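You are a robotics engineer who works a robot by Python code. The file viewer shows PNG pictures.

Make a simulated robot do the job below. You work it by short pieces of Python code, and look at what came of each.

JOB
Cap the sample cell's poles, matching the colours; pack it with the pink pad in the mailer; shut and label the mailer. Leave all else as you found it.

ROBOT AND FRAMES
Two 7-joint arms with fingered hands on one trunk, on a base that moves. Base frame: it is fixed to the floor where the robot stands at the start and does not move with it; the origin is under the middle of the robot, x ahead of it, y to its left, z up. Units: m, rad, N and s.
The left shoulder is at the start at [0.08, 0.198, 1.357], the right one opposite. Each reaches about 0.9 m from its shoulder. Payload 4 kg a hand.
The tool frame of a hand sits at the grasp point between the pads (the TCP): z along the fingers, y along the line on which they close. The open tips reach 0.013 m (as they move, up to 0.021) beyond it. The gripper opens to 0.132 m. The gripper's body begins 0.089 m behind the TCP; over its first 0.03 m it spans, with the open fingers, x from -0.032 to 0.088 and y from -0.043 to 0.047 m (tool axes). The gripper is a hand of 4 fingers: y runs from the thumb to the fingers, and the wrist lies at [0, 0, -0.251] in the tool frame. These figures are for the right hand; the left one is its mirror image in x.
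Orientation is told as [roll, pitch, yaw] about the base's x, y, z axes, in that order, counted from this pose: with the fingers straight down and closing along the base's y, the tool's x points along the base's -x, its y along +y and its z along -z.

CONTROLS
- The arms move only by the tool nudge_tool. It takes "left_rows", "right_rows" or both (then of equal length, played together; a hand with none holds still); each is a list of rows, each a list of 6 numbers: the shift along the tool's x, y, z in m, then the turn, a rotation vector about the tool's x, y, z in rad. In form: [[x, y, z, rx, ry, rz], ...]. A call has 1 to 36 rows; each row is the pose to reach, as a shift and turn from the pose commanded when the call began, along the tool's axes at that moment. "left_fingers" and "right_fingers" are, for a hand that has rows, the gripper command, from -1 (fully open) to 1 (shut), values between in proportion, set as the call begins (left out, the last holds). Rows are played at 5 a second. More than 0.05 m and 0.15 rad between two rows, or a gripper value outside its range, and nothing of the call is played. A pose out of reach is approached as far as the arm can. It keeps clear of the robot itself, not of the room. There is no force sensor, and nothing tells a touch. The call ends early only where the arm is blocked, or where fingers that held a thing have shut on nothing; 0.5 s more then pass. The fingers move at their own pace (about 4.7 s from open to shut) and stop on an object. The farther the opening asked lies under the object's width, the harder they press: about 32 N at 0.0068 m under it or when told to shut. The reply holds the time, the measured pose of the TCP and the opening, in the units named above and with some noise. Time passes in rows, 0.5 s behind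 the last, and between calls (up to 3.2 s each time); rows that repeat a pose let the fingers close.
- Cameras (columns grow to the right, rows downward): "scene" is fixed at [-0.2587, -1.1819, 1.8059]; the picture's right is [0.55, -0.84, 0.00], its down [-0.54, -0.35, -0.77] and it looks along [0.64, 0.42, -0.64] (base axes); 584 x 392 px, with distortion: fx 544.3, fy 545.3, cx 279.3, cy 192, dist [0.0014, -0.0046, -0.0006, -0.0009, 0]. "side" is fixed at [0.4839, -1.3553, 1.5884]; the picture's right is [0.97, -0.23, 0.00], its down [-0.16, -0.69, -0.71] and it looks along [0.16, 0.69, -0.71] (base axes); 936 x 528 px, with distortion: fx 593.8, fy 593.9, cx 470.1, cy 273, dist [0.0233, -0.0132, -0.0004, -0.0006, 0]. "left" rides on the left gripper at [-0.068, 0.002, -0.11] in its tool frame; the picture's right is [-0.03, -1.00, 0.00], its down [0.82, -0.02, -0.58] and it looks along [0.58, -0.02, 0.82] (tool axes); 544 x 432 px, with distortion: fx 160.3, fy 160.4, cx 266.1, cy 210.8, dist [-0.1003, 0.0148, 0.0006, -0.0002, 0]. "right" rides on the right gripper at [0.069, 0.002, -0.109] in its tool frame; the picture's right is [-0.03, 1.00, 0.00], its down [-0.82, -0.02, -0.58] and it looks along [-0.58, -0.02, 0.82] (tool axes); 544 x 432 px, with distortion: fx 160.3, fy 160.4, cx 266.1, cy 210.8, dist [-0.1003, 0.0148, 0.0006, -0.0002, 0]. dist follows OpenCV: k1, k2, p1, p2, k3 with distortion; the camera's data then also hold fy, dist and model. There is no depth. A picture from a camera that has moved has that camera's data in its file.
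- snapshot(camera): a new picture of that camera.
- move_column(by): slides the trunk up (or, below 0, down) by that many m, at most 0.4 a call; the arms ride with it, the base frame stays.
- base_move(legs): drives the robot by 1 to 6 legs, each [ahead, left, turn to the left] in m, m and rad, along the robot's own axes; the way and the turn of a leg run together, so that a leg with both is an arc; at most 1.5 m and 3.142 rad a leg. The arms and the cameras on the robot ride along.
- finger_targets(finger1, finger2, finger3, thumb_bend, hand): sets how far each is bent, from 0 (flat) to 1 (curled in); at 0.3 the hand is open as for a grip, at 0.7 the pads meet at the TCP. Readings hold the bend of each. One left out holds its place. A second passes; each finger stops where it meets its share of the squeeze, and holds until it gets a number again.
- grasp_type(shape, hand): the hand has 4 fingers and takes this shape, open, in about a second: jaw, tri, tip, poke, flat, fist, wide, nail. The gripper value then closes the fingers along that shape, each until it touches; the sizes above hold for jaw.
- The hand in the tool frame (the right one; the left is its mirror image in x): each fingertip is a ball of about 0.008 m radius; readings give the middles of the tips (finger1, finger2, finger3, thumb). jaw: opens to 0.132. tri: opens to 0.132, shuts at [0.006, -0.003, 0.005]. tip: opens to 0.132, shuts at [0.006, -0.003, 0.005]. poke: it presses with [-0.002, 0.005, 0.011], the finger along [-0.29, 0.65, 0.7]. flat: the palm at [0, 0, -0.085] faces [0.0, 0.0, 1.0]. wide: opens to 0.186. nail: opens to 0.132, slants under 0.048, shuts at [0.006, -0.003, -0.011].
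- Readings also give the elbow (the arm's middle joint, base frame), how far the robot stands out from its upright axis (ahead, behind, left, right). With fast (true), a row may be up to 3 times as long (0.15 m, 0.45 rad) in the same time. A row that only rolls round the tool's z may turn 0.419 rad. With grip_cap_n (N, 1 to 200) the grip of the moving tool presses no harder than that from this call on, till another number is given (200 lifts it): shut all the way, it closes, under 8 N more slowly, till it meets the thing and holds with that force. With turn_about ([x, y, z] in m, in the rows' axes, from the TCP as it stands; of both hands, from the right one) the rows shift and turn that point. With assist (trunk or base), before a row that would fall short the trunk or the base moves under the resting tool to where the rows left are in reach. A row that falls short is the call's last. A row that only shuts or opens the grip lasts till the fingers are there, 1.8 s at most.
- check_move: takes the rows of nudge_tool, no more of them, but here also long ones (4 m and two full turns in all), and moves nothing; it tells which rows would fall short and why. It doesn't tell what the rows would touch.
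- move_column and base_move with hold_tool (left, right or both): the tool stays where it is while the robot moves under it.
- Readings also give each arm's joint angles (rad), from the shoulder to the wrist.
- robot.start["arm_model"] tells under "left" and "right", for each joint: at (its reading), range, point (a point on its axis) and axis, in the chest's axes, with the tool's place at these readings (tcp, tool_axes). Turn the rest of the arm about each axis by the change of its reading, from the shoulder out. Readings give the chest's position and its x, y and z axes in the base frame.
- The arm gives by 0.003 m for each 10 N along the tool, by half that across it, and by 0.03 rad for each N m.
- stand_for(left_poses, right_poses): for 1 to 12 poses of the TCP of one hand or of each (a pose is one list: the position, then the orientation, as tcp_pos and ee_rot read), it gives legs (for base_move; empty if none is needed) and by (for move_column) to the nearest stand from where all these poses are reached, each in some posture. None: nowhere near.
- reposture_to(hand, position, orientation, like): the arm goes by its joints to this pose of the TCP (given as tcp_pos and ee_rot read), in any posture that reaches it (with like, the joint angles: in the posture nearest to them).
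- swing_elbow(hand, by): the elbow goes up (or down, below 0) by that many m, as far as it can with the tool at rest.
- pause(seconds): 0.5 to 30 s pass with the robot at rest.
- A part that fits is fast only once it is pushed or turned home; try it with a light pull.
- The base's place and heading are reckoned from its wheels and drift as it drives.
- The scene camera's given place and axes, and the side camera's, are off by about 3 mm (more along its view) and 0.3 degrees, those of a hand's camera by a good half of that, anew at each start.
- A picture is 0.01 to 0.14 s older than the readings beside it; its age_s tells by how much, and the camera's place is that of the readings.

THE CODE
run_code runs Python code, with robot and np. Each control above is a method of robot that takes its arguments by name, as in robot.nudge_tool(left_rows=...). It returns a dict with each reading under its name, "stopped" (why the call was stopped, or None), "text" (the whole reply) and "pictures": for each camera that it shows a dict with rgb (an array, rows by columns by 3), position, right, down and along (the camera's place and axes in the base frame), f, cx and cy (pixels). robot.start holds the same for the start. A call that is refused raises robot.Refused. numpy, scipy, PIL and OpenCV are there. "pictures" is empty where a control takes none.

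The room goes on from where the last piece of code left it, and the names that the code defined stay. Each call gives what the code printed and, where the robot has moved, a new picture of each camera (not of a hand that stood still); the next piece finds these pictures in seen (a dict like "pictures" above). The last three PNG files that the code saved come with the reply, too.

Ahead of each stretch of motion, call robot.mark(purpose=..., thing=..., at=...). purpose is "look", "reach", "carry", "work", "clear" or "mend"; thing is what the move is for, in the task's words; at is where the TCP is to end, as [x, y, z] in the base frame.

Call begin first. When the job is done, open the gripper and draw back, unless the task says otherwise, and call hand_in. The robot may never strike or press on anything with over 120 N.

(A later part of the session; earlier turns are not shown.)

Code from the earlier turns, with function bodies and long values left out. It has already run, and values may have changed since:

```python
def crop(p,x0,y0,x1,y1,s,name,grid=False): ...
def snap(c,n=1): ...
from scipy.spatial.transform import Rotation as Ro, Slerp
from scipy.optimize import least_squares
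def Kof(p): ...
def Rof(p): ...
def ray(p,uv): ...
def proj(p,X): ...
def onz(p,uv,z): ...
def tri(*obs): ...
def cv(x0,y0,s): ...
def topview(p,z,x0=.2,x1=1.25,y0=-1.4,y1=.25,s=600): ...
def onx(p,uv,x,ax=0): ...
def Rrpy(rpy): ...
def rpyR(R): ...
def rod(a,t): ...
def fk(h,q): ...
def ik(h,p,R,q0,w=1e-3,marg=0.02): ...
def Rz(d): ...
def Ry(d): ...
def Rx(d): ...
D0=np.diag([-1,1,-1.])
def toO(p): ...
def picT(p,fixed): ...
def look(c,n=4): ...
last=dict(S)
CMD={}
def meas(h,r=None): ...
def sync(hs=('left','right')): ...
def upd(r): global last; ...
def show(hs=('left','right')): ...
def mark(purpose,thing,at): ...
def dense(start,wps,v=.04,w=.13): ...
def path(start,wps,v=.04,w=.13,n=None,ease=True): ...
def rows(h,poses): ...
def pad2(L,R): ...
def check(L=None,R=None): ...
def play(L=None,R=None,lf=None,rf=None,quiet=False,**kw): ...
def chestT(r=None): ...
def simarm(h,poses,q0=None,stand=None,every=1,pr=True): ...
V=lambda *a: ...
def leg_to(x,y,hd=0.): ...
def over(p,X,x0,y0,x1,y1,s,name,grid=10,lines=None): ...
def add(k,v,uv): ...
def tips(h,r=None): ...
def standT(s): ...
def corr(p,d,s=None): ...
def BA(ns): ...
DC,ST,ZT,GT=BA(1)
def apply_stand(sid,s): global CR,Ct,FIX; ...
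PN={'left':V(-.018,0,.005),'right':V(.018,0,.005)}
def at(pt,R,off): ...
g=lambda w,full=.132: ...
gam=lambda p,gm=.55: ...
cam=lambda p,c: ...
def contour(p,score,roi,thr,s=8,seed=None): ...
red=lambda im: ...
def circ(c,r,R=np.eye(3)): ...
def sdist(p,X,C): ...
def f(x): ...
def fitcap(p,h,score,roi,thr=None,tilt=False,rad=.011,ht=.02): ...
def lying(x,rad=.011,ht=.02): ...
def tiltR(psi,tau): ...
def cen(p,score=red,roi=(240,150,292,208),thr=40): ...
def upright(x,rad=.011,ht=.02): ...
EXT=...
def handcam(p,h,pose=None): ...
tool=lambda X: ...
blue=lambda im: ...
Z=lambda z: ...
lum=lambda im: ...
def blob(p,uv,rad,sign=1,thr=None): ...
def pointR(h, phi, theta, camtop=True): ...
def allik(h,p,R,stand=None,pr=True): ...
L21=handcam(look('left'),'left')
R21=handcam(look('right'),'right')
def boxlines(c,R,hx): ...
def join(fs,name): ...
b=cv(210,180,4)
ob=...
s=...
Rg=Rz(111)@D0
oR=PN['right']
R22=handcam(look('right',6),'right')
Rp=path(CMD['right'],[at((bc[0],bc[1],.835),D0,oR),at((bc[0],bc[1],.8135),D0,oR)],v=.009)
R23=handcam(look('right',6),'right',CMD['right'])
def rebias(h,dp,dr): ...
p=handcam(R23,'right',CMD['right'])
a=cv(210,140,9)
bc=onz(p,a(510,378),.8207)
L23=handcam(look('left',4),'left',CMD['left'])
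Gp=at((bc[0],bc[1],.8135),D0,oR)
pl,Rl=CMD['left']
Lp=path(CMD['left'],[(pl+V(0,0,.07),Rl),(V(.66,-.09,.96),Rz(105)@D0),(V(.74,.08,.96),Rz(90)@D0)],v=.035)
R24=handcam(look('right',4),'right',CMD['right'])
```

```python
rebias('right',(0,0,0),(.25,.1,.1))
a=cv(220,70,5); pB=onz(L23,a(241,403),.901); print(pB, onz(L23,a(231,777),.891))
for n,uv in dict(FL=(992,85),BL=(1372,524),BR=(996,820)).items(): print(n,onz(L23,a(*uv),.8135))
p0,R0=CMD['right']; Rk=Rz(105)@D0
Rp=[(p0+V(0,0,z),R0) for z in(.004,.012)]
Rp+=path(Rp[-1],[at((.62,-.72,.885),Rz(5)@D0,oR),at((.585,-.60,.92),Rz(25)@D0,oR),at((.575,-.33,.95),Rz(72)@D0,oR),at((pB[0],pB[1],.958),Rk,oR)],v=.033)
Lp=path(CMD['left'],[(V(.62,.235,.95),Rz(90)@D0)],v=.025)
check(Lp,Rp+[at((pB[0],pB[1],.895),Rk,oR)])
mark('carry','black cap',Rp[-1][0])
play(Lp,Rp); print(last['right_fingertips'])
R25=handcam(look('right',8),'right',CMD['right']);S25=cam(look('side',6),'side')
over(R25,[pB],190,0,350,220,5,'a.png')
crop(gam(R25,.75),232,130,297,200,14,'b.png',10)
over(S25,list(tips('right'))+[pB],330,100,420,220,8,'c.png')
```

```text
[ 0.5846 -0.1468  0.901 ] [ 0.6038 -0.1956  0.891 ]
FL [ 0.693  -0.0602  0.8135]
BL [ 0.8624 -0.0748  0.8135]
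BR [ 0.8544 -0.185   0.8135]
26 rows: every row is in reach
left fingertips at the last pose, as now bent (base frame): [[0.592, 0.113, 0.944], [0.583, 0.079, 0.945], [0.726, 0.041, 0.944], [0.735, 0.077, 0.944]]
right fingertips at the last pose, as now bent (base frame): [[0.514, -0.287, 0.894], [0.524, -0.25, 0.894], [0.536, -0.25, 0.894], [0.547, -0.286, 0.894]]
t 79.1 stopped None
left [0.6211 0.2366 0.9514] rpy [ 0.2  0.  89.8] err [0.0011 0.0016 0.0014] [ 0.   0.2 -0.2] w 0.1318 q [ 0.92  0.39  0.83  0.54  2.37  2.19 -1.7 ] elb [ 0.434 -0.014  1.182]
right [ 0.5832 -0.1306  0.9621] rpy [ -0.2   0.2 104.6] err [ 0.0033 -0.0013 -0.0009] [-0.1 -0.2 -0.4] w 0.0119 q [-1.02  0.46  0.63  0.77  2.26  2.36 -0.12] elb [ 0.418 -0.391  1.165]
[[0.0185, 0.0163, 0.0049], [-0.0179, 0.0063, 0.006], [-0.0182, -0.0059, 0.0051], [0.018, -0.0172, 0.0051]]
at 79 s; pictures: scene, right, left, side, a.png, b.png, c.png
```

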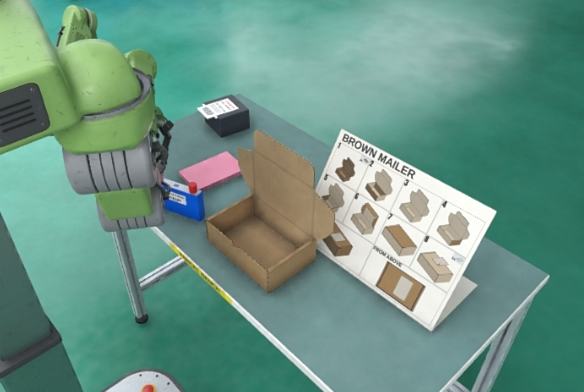

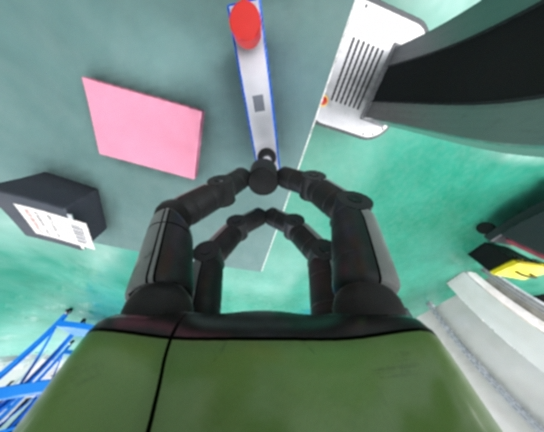

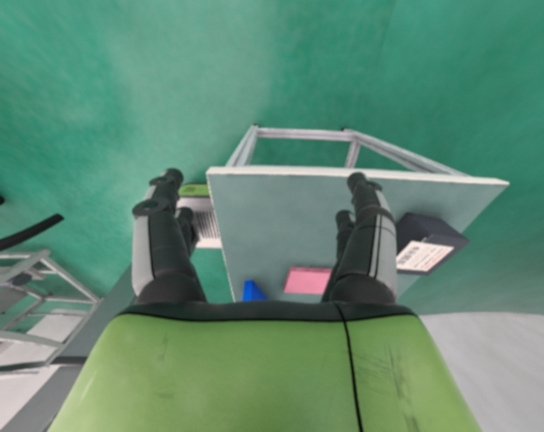

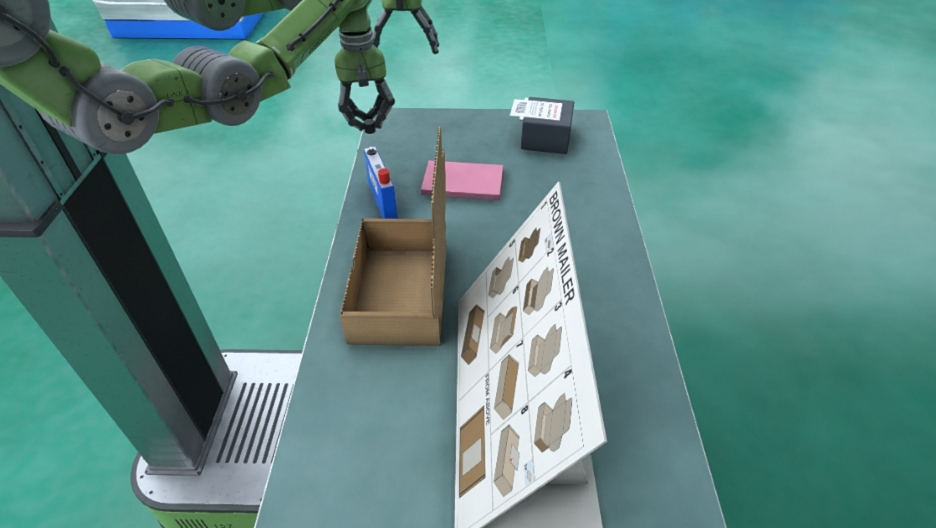

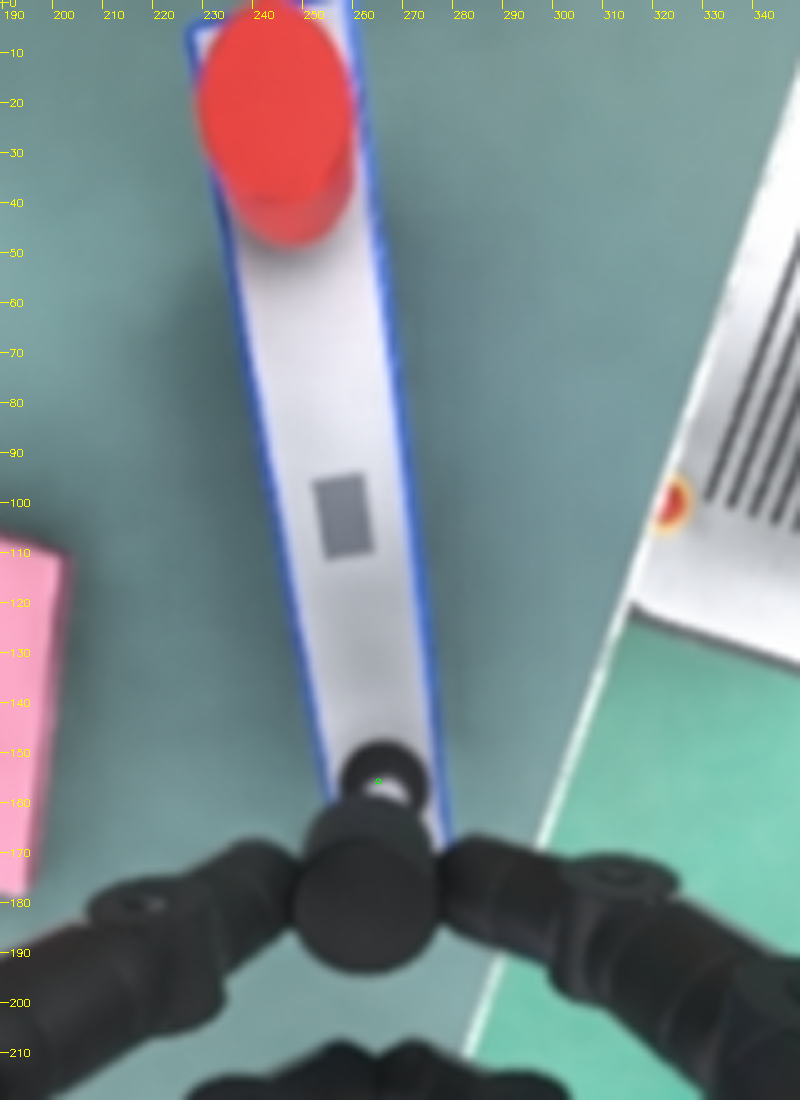

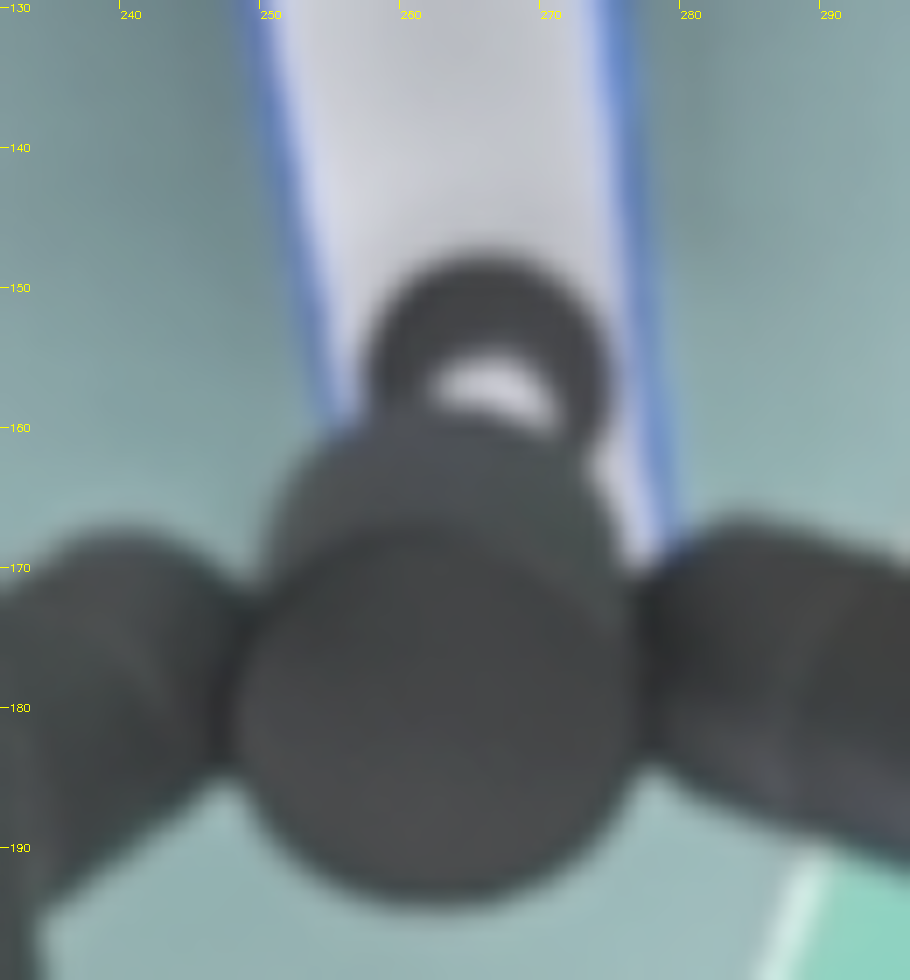

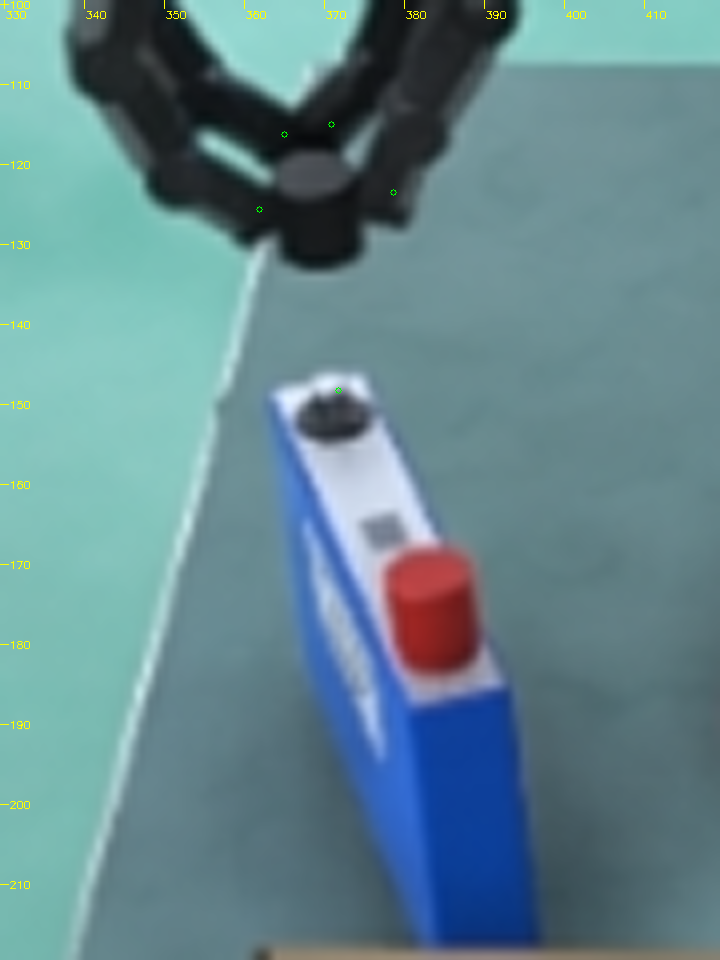

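```python
P_,R_=CMD['right']; p=R25; b=cv(232,130,14); a=cv(190,0,5)
for zr in(.890,.892,.894):
    print(zr,'pole',tool(onz(p,b(490,413),zr+.010)),'ring',tool(onz(p,b(491,371),zr)),'ringw',np.linalg.norm(onz(p,b(366,374),zr)-onz(p,b(616,368),zr)).round(4),'spacing',np.linalg.norm((onz(p,b(491,371),zr)-onz(p,a(275,104),zr+.021))[:2]).round(4),'vent',np.linalg.norm((onz(p,b(491,371),zr)-onz(p,a(343,517),zr-.001))[:2]).round(4))
print('cap top',tool(onz(p,b(433,716),P_[2]+.0025)),'near',tool(onz(p,b(430,520),P_[2]+.0025)),'far',tool(onz(p,b(437,912),P_[2]+.0025)),'bottom near',tool(onz(p,b(440,405),P_[2]-.0175)))
```

```text
0.89 pole [0.0141 0.0014 0.063 ] ring [0.0144 0.0015 0.073 ] ringw 0.0202 spacing 0.109 vent 0.0534
0.892 pole [0.0147 0.0014 0.061 ] ring [0.015  0.0015 0.071 ] ringw 0.02 spacing 0.1078 vent 0.0528
0.894 pole [0.0153 0.0014 0.059 ] ring [0.0156 0.0015 0.069 ] ringw 0.0198 spacing 0.1065 vent 0.0522
cap top [ 0.0187 -0.0016 -0.0025] near [ 0.0292 -0.0013 -0.0025] far [ 0.0071 -0.0018 -0.0025] bottom near [ 0.0287 -0.0012  0.0175]
at 79 s; pictures: none, as the robot has not moved
```

```python
pk=P_+R_@V(-.0029,.0026,0)
Z=lambda z:(V(pk[0],pk[1],z),R_)
mark('work','black cap',Z(.909)[0])
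play(R=[Z(z) for z in(.955,.942,.931,.925,.922,.919,.9165,.914,.912)]); print(last['right_fingertips'])
R26=look('right',4);S26=cam(look('side',4),'side')
crop(gam(R26,.75),232,130,297,200,14,'a.png',10)
over(S26,None,330,100,420,220,8,'b.png')
```

```text
t 81.1 stopped None
right [ 0.5792 -0.1275  0.9129] rpy [ -0.1   0.3 104.5] err [ 0.0025 -0.0002  0.0009] [-0.3 -0.1 -0.5] w 0.012 q [-1.02  0.48  0.48  0.78  2.37  2.18  0.01] elb [ 0.414 -0.391  1.147]
[[0.0185, 0.0163, 0.0049], [-0.0179, 0.0063, 0.006], [-0.0182, -0.0059, 0.0051], [0.018, -0.0172, 0.0051]]
at 81 s; pictures: scene, right, side, a.png, b.png
```

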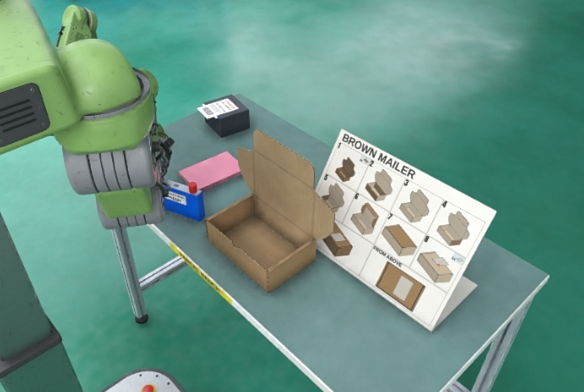

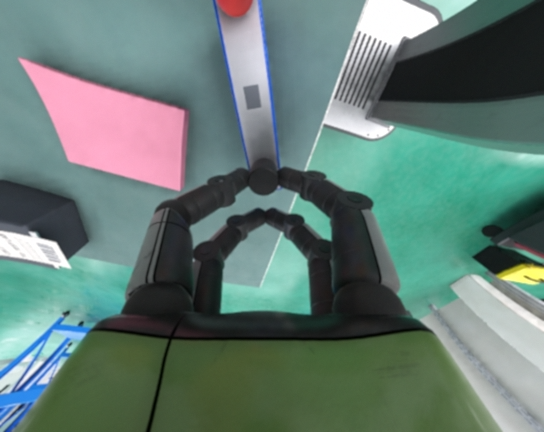

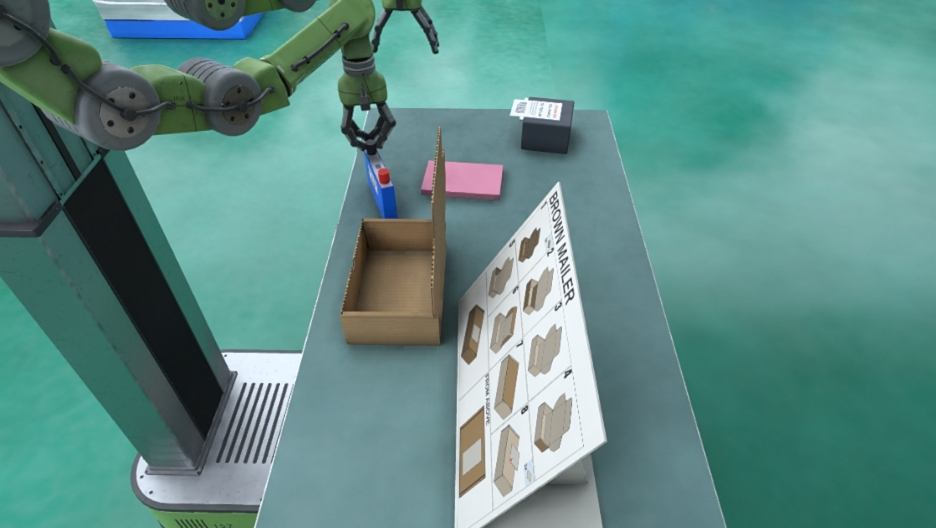

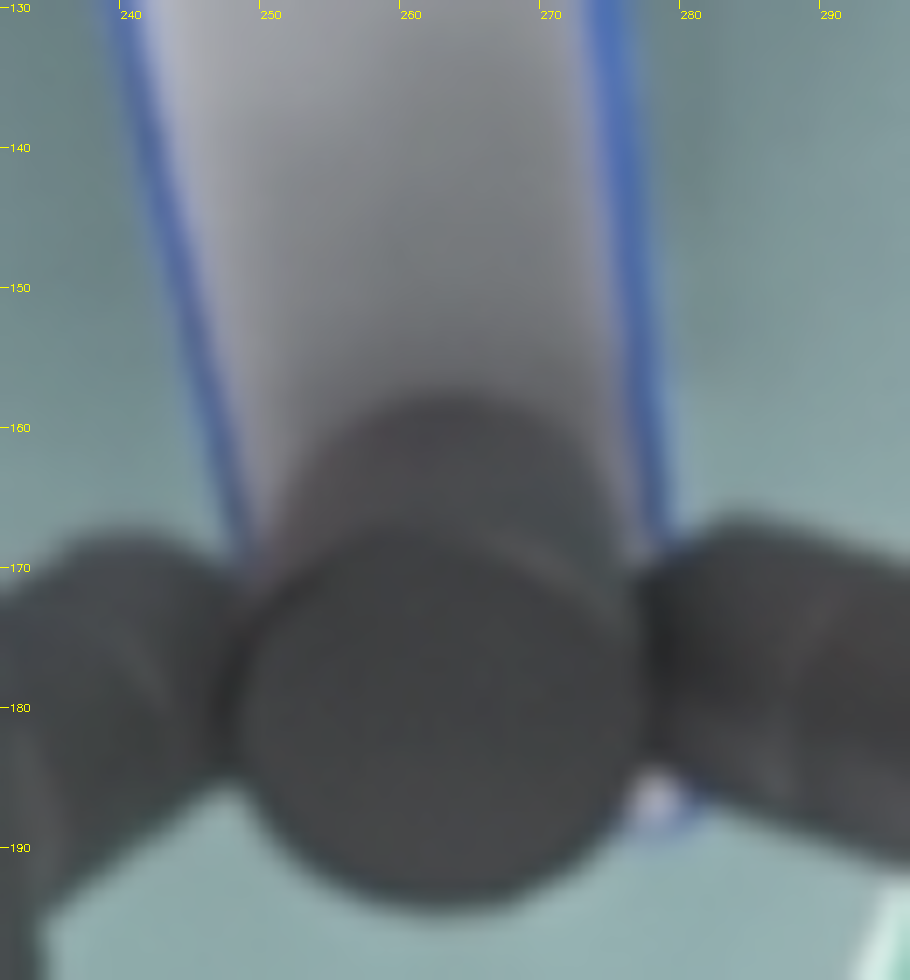

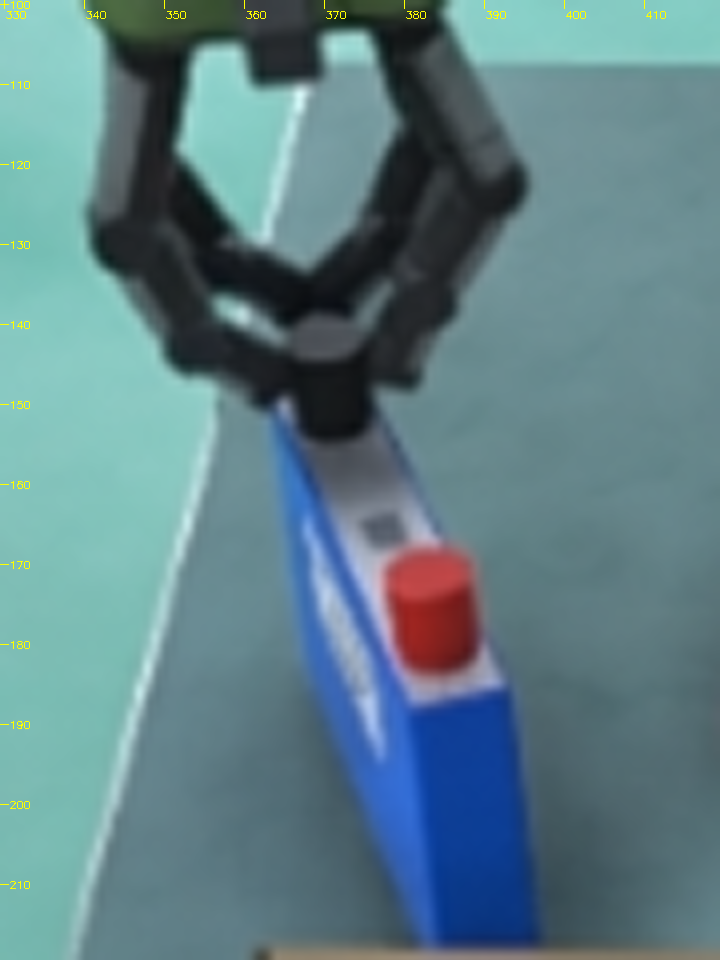

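```python
play(R=[Z(z) for z in(.912,.911,.909,.907,.905,.903,.901,.9005)],grip_cap_n=24); print(last['right_fingertips'])
R27=look('right',4);S27=cam(look('side',4),'side')
assert not last['stopped']
play(R=[Z(z) for z in(.906,.910,.913,.9155)],grip_cap_n=10); print(last['right_fingertips'])
R28=look('right',4);S28=cam(look('side',4),'side')
crop(gam(R27,.75),232,130,297,200,9,'t1.png',10);crop(gam(R28,.75),232,130,297,200,9,'t2.png',10);join(['t1.png','t2.png'],'a.png')
for i,s_ in enumerate((S26,S27,S28)): crop(gam(s_,.7),350,125,405,195,9,'t%d.png'%i,10)
join(['t0.png','t1.png','t2.png'],'b.png')
```

```text
t 83.0 stopped None
right [ 0.5802 -0.1276  0.9106] rpy [ -0.3   0.3 104.5] err [ 0.0036 -0.0003  0.0101] [-0.3 -0.4 -0.5] w 0.0125 q [-1.02  0.5   0.46  0.77  2.38  2.15  0.02] elb [ 0.419 -0.388  1.146]
[[0.0183, 0.0159, 0.0039], [-0.0188, 0.0047, 0.0037], [-0.0183, -0.0053, 0.0042], [0.0195, -0.0151, 0.0033]]
t 84.3 stopped None
right [ 0.5815 -0.127   0.9133] rpy [ -0.1   0.2 104.6] err [ 0.0049  0.0003 -0.0022] [-0.2 -0.1 -0.4] w 0.0109 q [-1.02  0.48  0.48  0.78  2.37  2.18  0.  ] elb [ 0.417 -0.39   1.15 ]
[[0.0178, 0.0148, 0.0056], [-0.0181, 0.0053, 0.0051], [-0.0177, -0.0054, 0.0044], [0.0175, -0.0168, 0.0046]]
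at 84 s; pictures: scene, side, a.png, b.png
```

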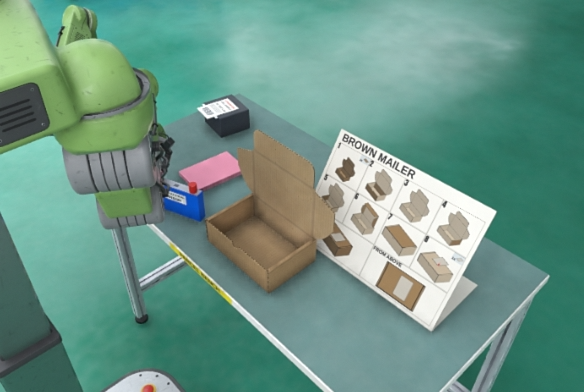

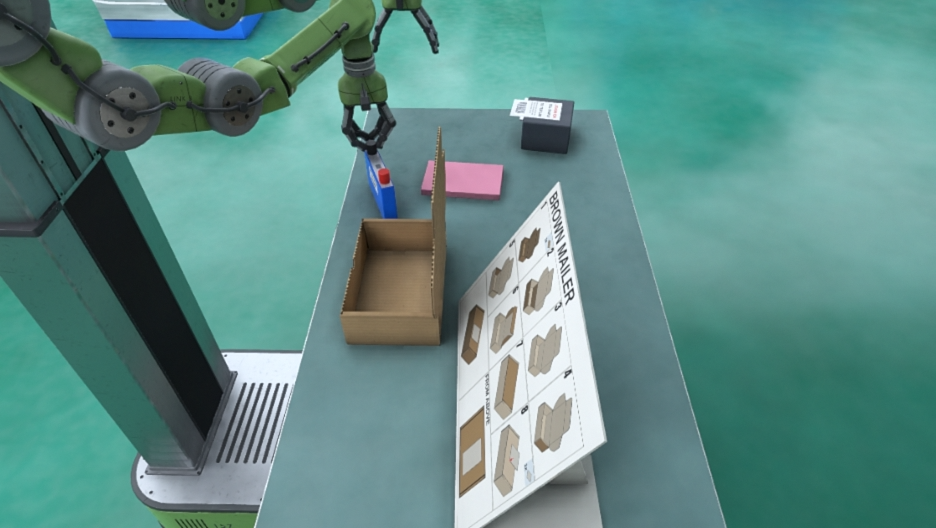

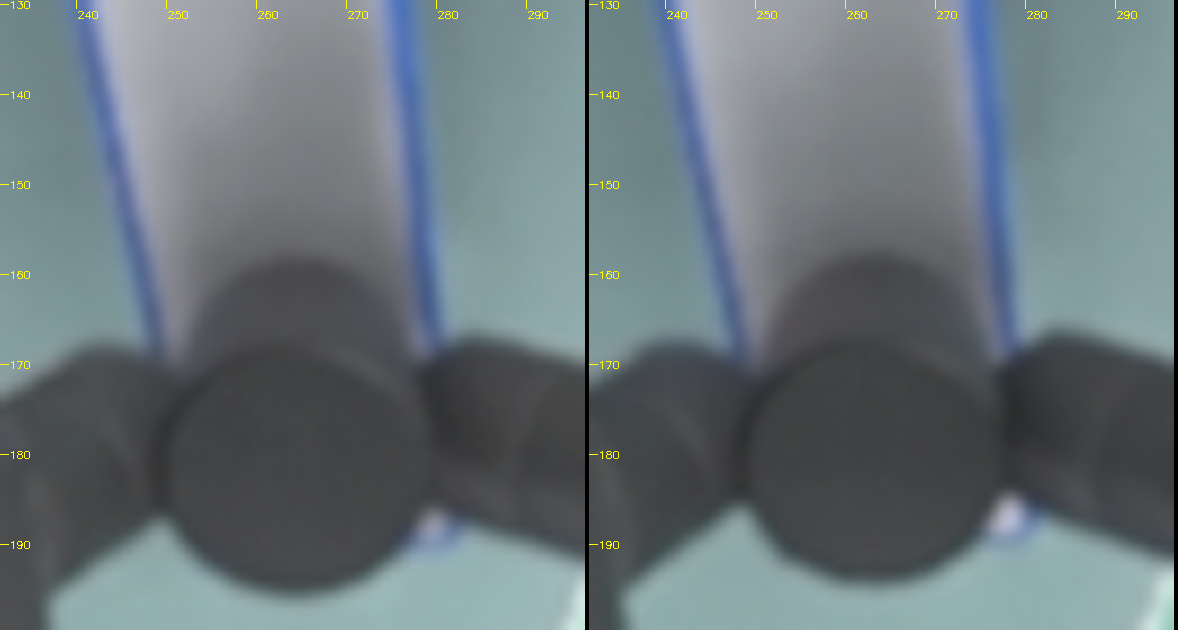

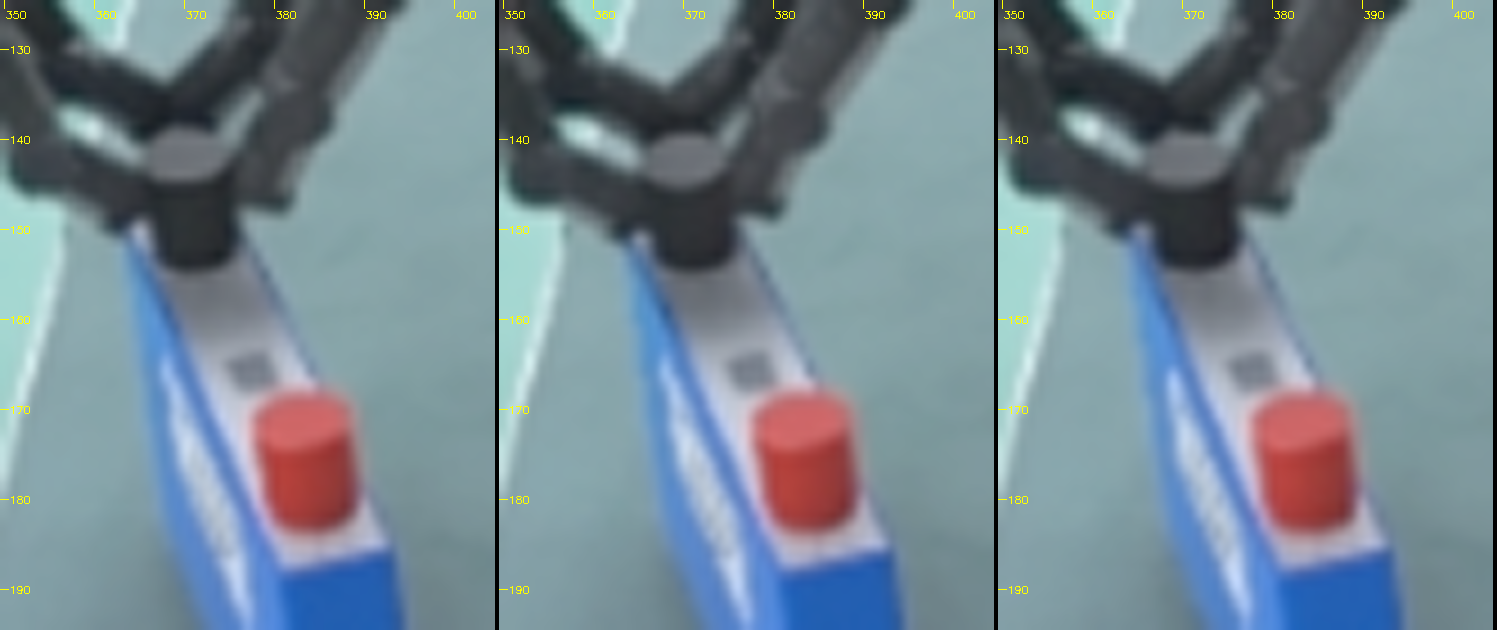

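```python
mark('clear','black cap',Z(.912)[0])
play(R=[Z(.9125)],grip_cap_n=10,quiet=True)
upd(robot.grasp_type(shape='wide',hand='right'))
mark('reach','pink pad',V(.773,-.123,.81))
upd(robot.grasp_type(shape='wide',hand='left'))
show(); print(last['left_fingertips'],last['right_fingertips'],last['left_bend'])
S29=cam(look('side',6),'side');C29=cam(look('scene',6),'scene');R29=handcam(look('right',4),'right')
crop(gam(S29,.7),340,115,420,225,8,'a.png',10)
bx=boxlines(V(.668,-.460,.838),np.eye(3),V(.078,.120,.0365))+boxlines(V(.668,-.460,.8395),np.eye(3),V(.075,.108,.035))
over(S29,None,325,200,465,355,6,'t1.png',lines=bx); over(C29,None,195,180,330,300,6,'t2.png',lines=bx); join(['t1.png','t2.png'],'b.png')
```

```text
t 86.7 stopped None
left [0.6215 0.2359 0.9498] rpy [ 0.2  0.  89.8] err [ 0.0015  0.0009 -0.0002] [ 0.   0.2 -0.2] w 0.1855 q [ 0.92  0.39  0.83  0.54  2.37  2.19 -1.7 ] elb [ 0.435 -0.012  1.182]
right [ 0.5806 -0.1271  0.9125] rpy [ -0.1   0.2 104.6] err [0.004  0.0002 0.    ] [-0.2 -0.2 -0.4] w 0.1845 q [-1.02  0.48  0.48  0.78  2.37  2.18  0.  ] elb [ 0.418 -0.393  1.145]
[[-0.018, 0.1019, -0.0128], [0.0181, 0.1025, -0.0122], [0.0173, -0.1018, -0.0115], [-0.0184, -0.101, -0.0144]] [[0.0179, 0.1014, -0.0118], [-0.0183, 0.0999, -0.0106], [-0.0181, -0.1002, -0.0119], [0.0194, -0.1006, -0.0143]] [0.02, 0.03, 0.02, 0.0]
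at 87 s; pictures: scene, right, left, side, a.png, b.png
```

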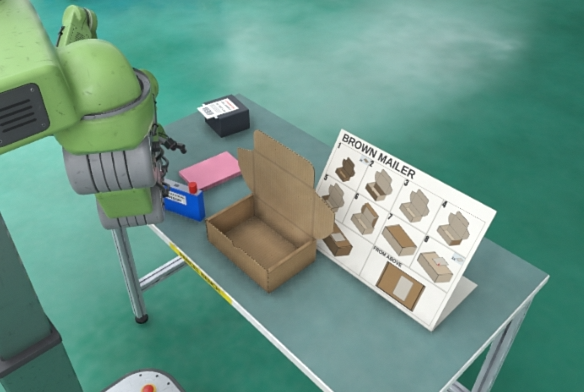

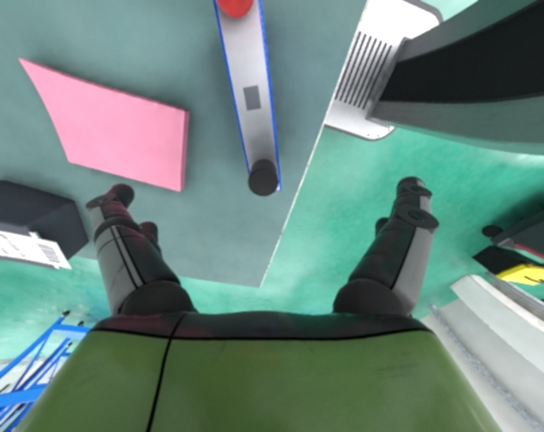

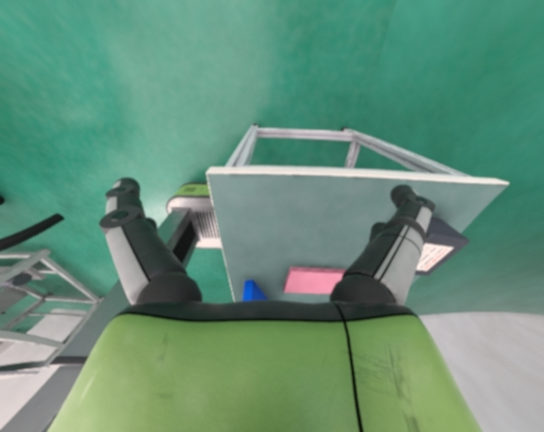

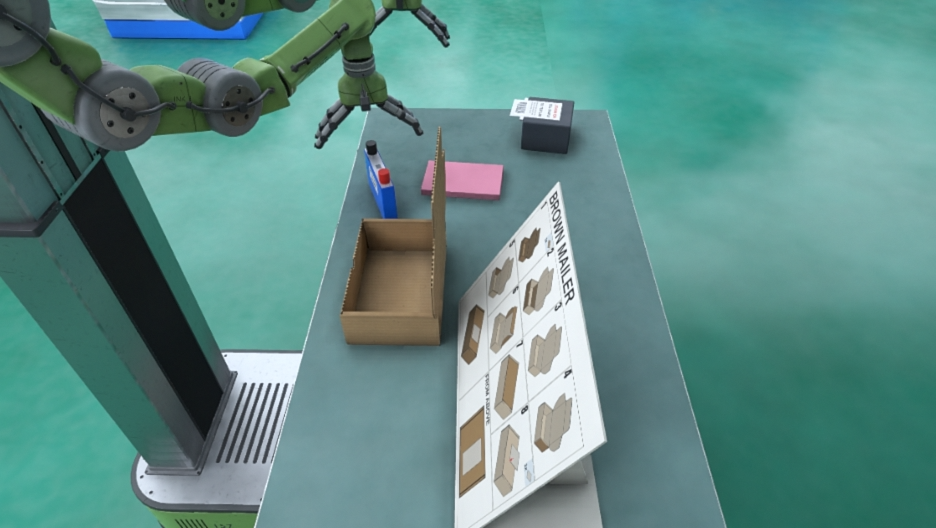

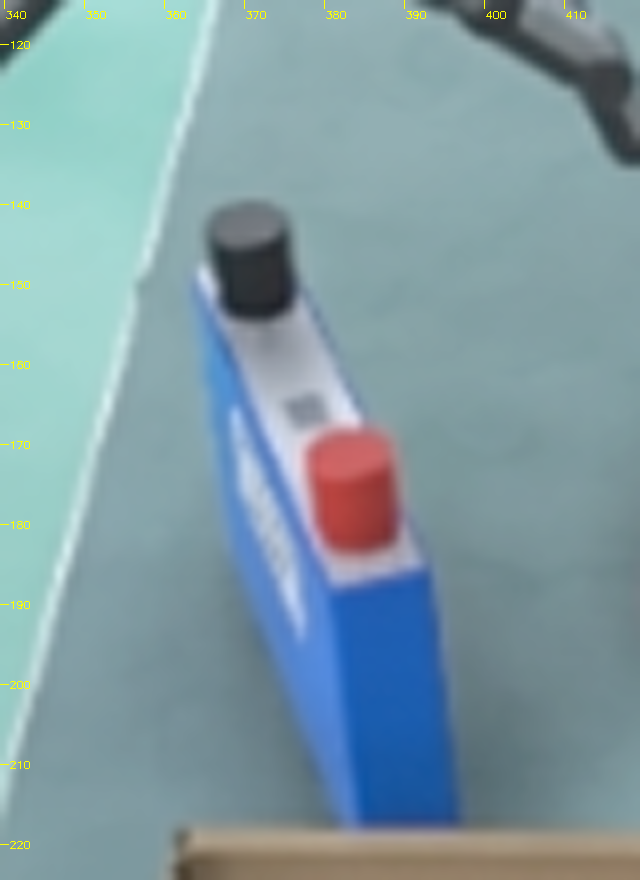

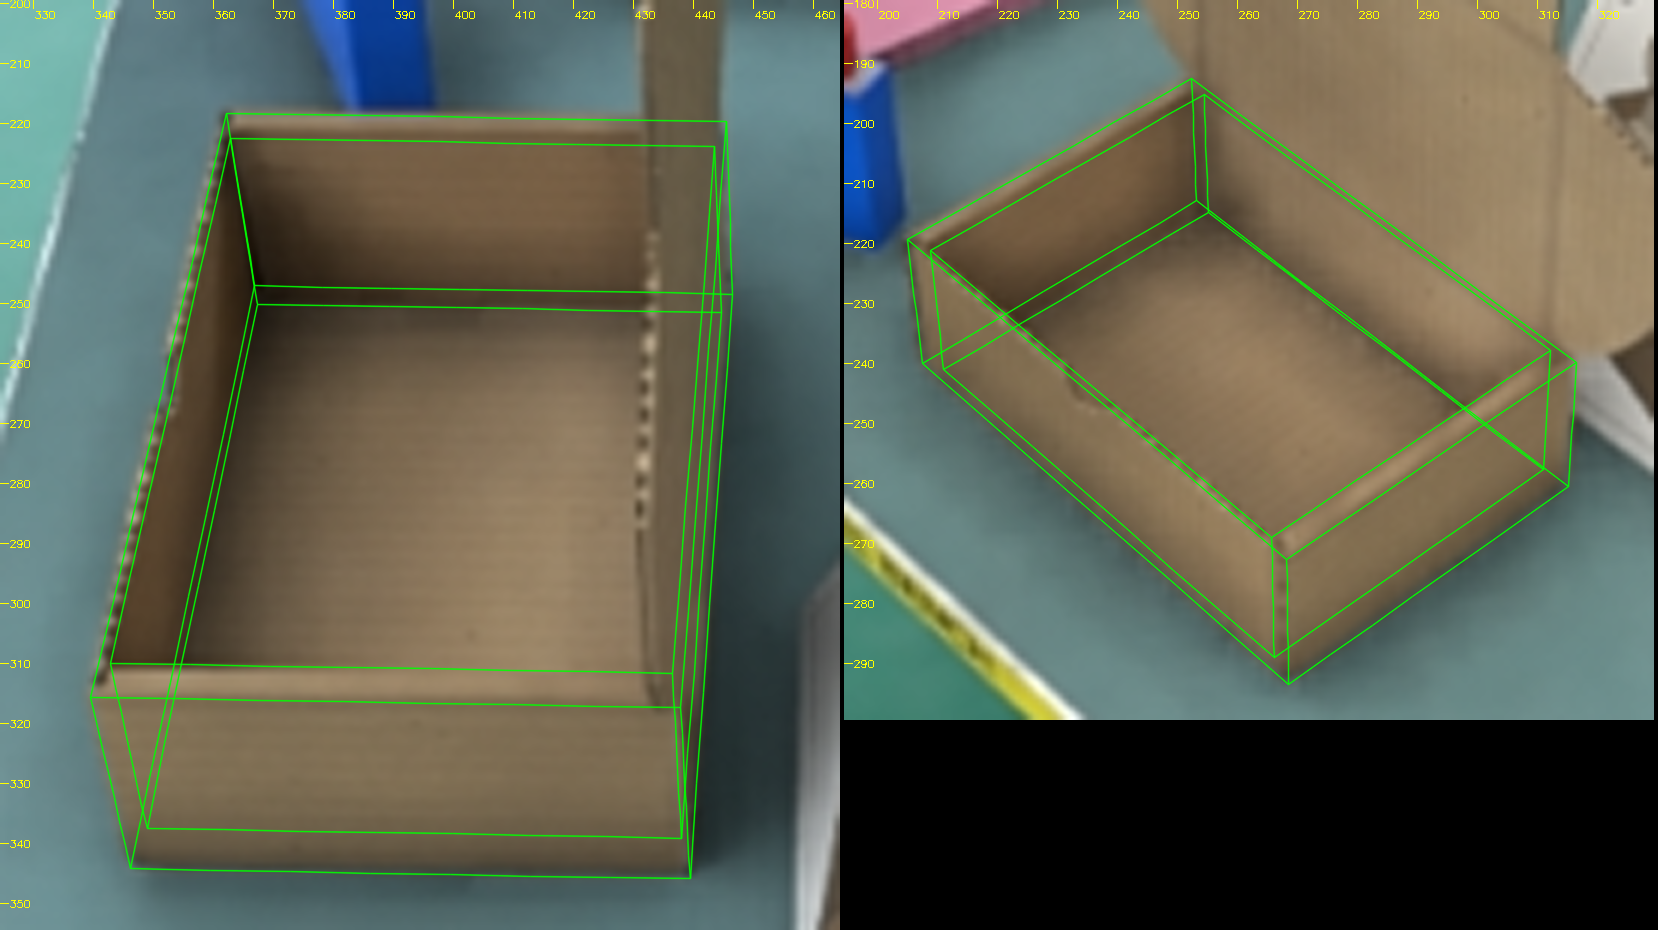

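```python
rebias('right',(.003,0,0),(-.2,-.15,-.4)); rebias('left',(.001,.001,0),(0,.1,-.1))
def handpts(h,Y):
    sx=1 if h=='right' else -1; out=[]
    ys=[.006,.017,.032,.074,.092,.1015]
    tz=np.interp(Y,ys,[.005,.005,.005,.005,-.005,-.0125])
    dip=(np.interp(Y,ys,[.022,.031,.044,.068,.080,.086]),np.interp(Y,ys,[-.018,-.019,-.02,-.021,-.028,-.034]))
    pip=(np.interp(Y,ys,[.036,.043,.052,.056,.061,.064]),np.interp(Y,ys,[-.048,-.049,-.05,-.051,-.055,-.058]))
    for x in(-.018,.018):
        for sy in(-1,1):
            ch=np.array([(.028,-.088),pip,dip,(Y,tz)]); rs=[.011,.011,.0095,.008]
            for i in range(3):
                for t in(0,.33,.66,1):
                    c=ch[i]*(1-t)+ch[i+1]*t; out.append((x*sx,sy*c[0],c[1],rs[i]*(1-t)+rs[i+1]*t,i+1))
    for y in(-.018,0,.018):
        for z in(-.115,-.135): out.append((0,y,z,.034,4))
    for x in(-.022,.022):
        for y in(-.035,.035): out.append((x,y,-.1,.012,4))
    for z in(-.105,-.118,-.13): out.append((-.042*sx,0,z,.013,5))
    out+=[(.076*sx,0,-.12,.02,6),(.055*sx,0,-.125,.012,6),(0,0,-.165,.038,7),(0,0,-.205,.05,7),(0,0,-.25,.058,7)]
    return np.array(out)
PART={1:'prox',2:'mid',3:'tip',4:'body',5:'bracket',6:'camera',7:'wrist',8:'forearm',9:'elbow'}
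def sdbox(X,c,R,hx):
    q=np.abs((X-c)@R)-hx; return np.linalg.norm(np.maximum(q,0),axis=1)+np.minimum(q.max(1),0)
def spheres(h,pose,Y,pts=None):
    H=handpts(h,Y); Sx=np.c_[pose[0]+H[:,:3]@pose[1].T,H[:,3:]]
    if pts is not None:
        ex=[np.r_[pts[4]*(1-t)+pts[5]*t,.048,8] for t in np.linspace(-.25,.9,7)]+[np.r_[pts[3],.065,9],np.r_[pts[2],.07,9],np.r_[(pts[2]+pts[3])/2,.055,9]]
        Sx=np.vstack([Sx,ex])
    return Sx
def clearance(h,poses,Y,obst,Q=None,thr=.03):
    res={}
    for i,ps in enumerate(poses):
        Sx=spheres(h,ps,Y if np.isscalar(Y) else Y[i],Q[i][2] if Q else None)
        for n,ob in (obst(i) if callable(obst) else obst).items():
            d=(ob(Sx[:,:3]) if callable(ob) else sdbox(Sx[:,:3],*ob))-Sx[:,3]; j=d.argmin()
            if n not in res or d[j]<res[n][0]: res[n]=(round(float(d[j]),4),i,PART[int(Sx[j,4])])
    print(h,{n:v for n,v in res.items() if v[0]<thr})
def mutual(Lp,Rp,YL,YR,QL,QR):
    n=max(len(Lp),len(Rp)); best=(9,)
    for i in range(n):
        a=spheres('left',Lp[min(i,len(Lp)-1)],YL,QL[min(i,len(Lp)-1)][2]); b=spheres('right',Rp[min(i,len(Rp)-1)],YR,QR[min(i,len(Rp)-1)][2])
        d=np.linalg.norm(a[:,None,:3]-b[None,:,:3],axis=2)-a[:,None,3]-b[None,:,3]; j=np.unravel_index(d.argmin(),d.shape)
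        if d[j]<best[0]: best=(round(float(d[j]),3),i,PART[int(a[j[0],4])],PART[int(b[j[1],4])])
    print('mutual',best)
I3=np.eye(3)
p=handcam(R29,'right',CMD['right']); vent=onz(p,(252.3,97.3),.8915); bk=onz(p,(262.7,180.6),.9135); print(vent,bk,np.degrees(np.arctan2(*(bk-vent)[1::-1])))
N=V(vent[0],vent[1],.8462); phi=20.8; n=Rz(phi)[:,0]
STAT={'table':(V(.828,-.41,.786),I3,V(.308,.61,.015)),'card':(V(.852,-.688,.935),Ry(30),V(.004,.213,.152)),'printer':(V(.967,.058,.838),Rz(-10),V(.054,.059,.037))}
OB=dict(STAT,cell=(N+V(0,0,.011),Rz(phi),V(.013,.074,.056)),box=(V(.668,-.46,.838),I3,V(.078,.12,.0365)),lid=(V(.745,-.46,.98),I3,V(.002,.107,.11)),wings=(V(.745,-.46,.945),I3,V(.002,.172,.065)))
Rs=pointR('right',phi,15); oC=V(0,0,.002)
Gc=at(N-.0015*n,Rs,oC)
Rp=path(CMD['right'],[(V(.555,-.15,.935),Rz(125)@D0),(V(.515,-.205,.925),pointR('right',0,62)),(V(.525,-.226,.875),pointR('right',phi,24)),(Gc[0]-.04*n+V(0,0,.006),Rs),Gc],v=.025)
QR=simarm('right',Rp,every=4); clearance('right',Rp,.1,OB,QR)
pc=V(.7737,-.1226,0); Rpad=Rz(85.3)@D0
Lp=[CMD['left']]*6+path(CMD['left'],[(V(.73,.05,.93),Rz(88)@D0),(pc+V(0,.005,.88),Rpad),(pc+V(0,0,.83),Rpad)],n=len(Rp)-6)
QL=simarm('left',Lp,every=8); clearance('left',Lp,.1,OB,QL); mutual(Lp,Rp,.1,.1,QL,QR)
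check(Lp,Rp);
```

```text
[ 0.6045 -0.1942  0.8915] [ 0.5855 -0.1443  0.9135] 110.74219498116827
0 e0.000 [-1.02  0.44  0.53  0.8   2.35  2.21 -0.07] elb [ 0.42 -0.39  1.14] wr [ 0.57 -0.13  1.17]
4 e0.000 [-1.08  0.19  0.81  0.87  2.18  2.34 -0.58] elb [ 0.39 -0.42  1.13] wr [ 0.53 -0.15  1.19]
8 e0.000 [-1.22 -0.08  0.97  0.98  2.01  2.26 -0.88] elb [ 0.34 -0.46  1.12] wr [ 0.45 -0.17  1.17]
12 e0.000 [-1.35 -0.34  1.    1.17  1.93  2.   -1.01] elb [ 0.31 -0.52  1.09] wr [ 0.38 -0.22  1.13]
16 e0.000 [-1.5  -0.5   0.76  1.3   1.72  1.48 -0.59] elb [ 0.3  -0.59  1.06] wr [ 0.32 -0.29  1.02]
20 e0.000 [-1.38 -0.27  0.48  1.05  1.37  1.14 -0.11] elb [ 0.3  -0.56  1.04] wr [ 0.35 -0.29  0.91]
22 e0.000 [-1.32 -0.21  0.46  1.01  1.37  1.07 -0.08] elb [ 0.31 -0.55  1.04] wr [ 0.37 -0.28  0.91]
right {'table': (0.0233, 22, 'tip'), 'cell': (0.0103, 22, 'tip'), 'box': (0.023, 19, 'tip')}
0 e0.000 [ 0.92  0.39  0.83  0.54  2.36  2.2  -1.7 ] elb [ 0.44 -0.01  1.18] wr [0.62 0.24 1.2 ]
8 e0.000 [ 0.79  0.3   0.89  0.6   2.34  2.24 -1.61] elb [ 0.45 -0.04  1.17] wr [0.66 0.18 1.2 ]
16 e0.000 [ 0.31  0.12  0.89  0.79  2.33  2.25 -1.18] elb [ 0.47 -0.14  1.13] wr [ 0.76 -0.05  1.17]
22 e0.000 [ 0.15  0.18  0.64  0.79  2.5   1.96 -0.87] elb [ 0.47 -0.17  1.11] wr [ 0.77 -0.12  1.08]
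left {}
mutual (-0.033, 12, 'elbow', 'wrist')
23 rows: every row is in reach
left fingertips at the last pose, as now bent (base frame): [[0.626, -0.258, 0.842], [0.614, -0.291, 0.842], [0.807, -0.359, 0.842], [0.818, -0.324, 0.844]]
right fingertips at the last pose, as now bent (base frame): [[0.536, -0.439, 0.866], [0.527, -0.438, 0.831], [0.505, -0.239, 0.832], [0.512, -0.237, 0.868]]
at 87 s; pictures: scene, side
```

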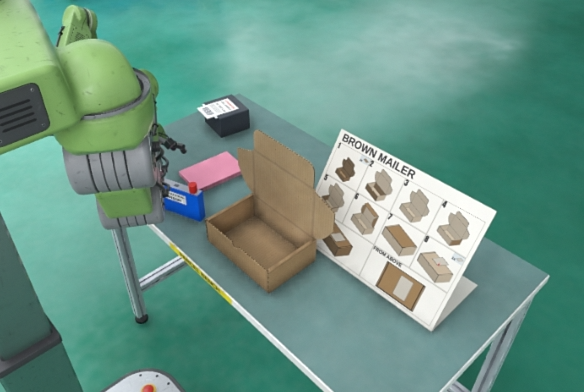

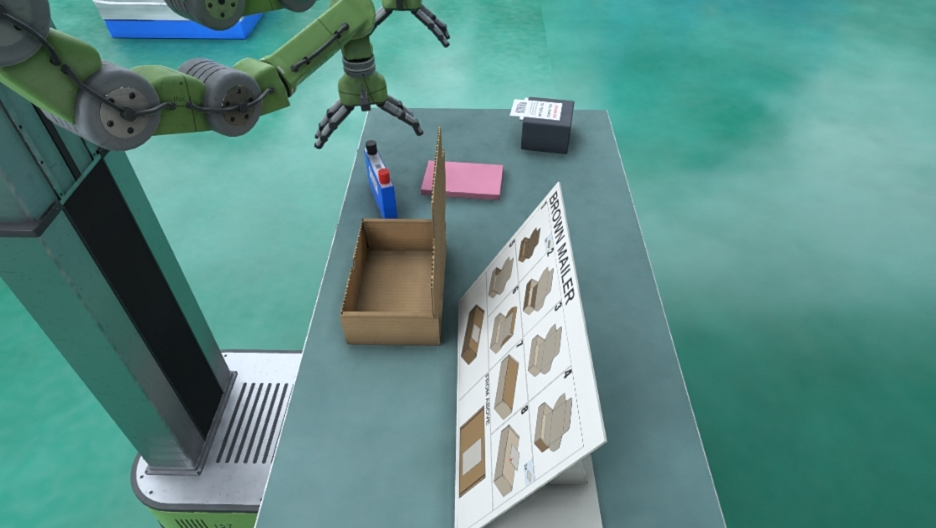

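```python
Rp=path(CMD['right'],[(V(.575,-.15,.94),Rz(115)@D0),(V(.555,-.27,.955),Rz(160)@D0),(V(.545,-.295,.94),pointR('right',15,68)),(V(.525,-.24,.885),pointR('right',phi+4,32)),(Gc[0]-.04*n+V(0,0,.006),Rs),Gc],v=.03)
QR=simarm('right',Rp,every=4); clearance('right',Rp,.1,OB,QR)
Lp=[CMD['left']]*11+path(CMD['left'],[(V(.73,.05,.93),Rz(88)@D0),(pc+V(0,.005,.88),Rpad),(pc+V(0,0,.83),Rpad)],n=len(Rp)-11)
QL=simarm('left',Lp,pr=False); clearance('left',Lp,.1,OB,QL); mutual(Lp,Rp,.1,.1,QL,QR)
R180=Rz(180)@D0
Lq=path((pc+V(0,0,.805),Rpad),[(pc+V(-.003,0,.85),Rpad),(V(.72,-.15,.945),Rz(125)@D0),(V(.66,-.24,.95),Rz(172)@D0),(V(.657,-.38,.93),R180),(V(.665,-.46,.89),tiltR(180,3)),(V(.675,-.46,.81),tiltR(180,2))],v=.03)
Q2=simarm('left',Lq,q0=QL[-1][0],every=5); clearance('left',Lq,.092,{k:v for k,v in OB.items() if k!='box'},Q2); mutual(Lq,[Rp[-1]],.092,.1,Q2,[QR[-1]])
check(Lp,Rp);
```

```text
0 e0.000 [-1.01  0.43  0.55  0.81  2.34  2.24 -0.1 ] elb [ 0.42 -0.39  1.14] wr [ 0.58 -0.13  1.17]
4 e0.000 [-0.95  0.01  1.    0.9   2.19  2.46 -0.8 ] elb [ 0.39 -0.46  1.13] wr [ 0.57 -0.21  1.2 ]
8 e0.000 [-0.9  -0.33  1.27  1.    2.16  2.45 -1.34] elb [ 0.36 -0.51  1.13] wr [ 0.54 -0.27  1.21]
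12 e0.000 [-1.01 -0.61  1.24  1.31  2.19  2.11 -1.49] elb [ 0.31 -0.56  1.11] wr [ 0.47 -0.31  1.18]
16 e0.000 [-1.28 -0.72  0.95  1.52  2.1   1.52 -1.05] elb [ 0.28 -0.63  1.08] wr [ 0.37 -0.33  1.1 ]
20 e0.000 [-1.45 -0.38  0.54  1.19  1.49  1.21 -0.26] elb [ 0.3  -0.59  1.04] wr [ 0.33 -0.3   0.94]
23 e0.000 [-1.32 -0.2   0.43  1.03  1.38  1.07 -0.09] elb [ 0.31 -0.55  1.04] wr [ 0.37 -0.28  0.91]
right {'table': (0.0233, 23, 'tip'), 'cell': (0.0103, 23, 'tip'), 'box': (0.0217, 20, 'tip')}
left {}
mutual (0.059, 15, 'elbow', 'wrist')
0 e0.000 [ 0.15  0.19  0.61  0.78  2.52  1.92 -0.85] elb [ 0.47 -0.17  1.1 ] wr [ 0.77 -0.12  1.07]
5 e0.000 [ 0.12 -0.06  0.99  0.96  2.21  2.42 -0.66] elb [ 0.44 -0.18  1.12] wr [ 0.74 -0.14  1.18]
10 e0.000 [ 0.02 -0.29  1.08  1.22  2.01  2.67 -0.12] elb [ 0.39 -0.19  1.11] wr [ 0.68 -0.19  1.2 ]
15 e0.000 [-0.25 -0.27  0.94  1.38  1.87  2.83  0.46] elb [ 0.38 -0.22  1.09] wr [ 0.66 -0.28  1.2 ]
20 e0.000 [-0.61  0.12  0.46  1.41  2.09  2.56  1.14] elb [ 0.41 -0.27  1.07] wr [ 0.65 -0.44  1.16]
25 e0.000 [-0.62  0.27  0.17  1.24  2.44  2.04  1.51] elb [ 0.42 -0.28  1.06] wr [ 0.67 -0.46  1.06]
left {'table': (0.0054, 25, 'tip'), 'cell': (0.0207, 17, 'tip'), 'lid': (0.0167, 25, 'bracket'), 'wings': (0.0167, 25, 'bracket')}
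mutual (0.033, 25, 'elbow', 'wrist')
24 rows: every row is in reach
left fingertips at the last pose, as now bent (base frame): [[0.626, -0.258, 0.842], [0.614, -0.291, 0.842], [0.807, -0.359, 0.842], [0.818, -0.324, 0.844]]
right fingertips at the last pose, as now bent (base frame): [[0.536, -0.439, 0.866], [0.527, -0.438, 0.831], [0.505, -0.239, 0.832], [0.512, -0.237, 0.868]]
at 87 s; pictures: scene, side
```

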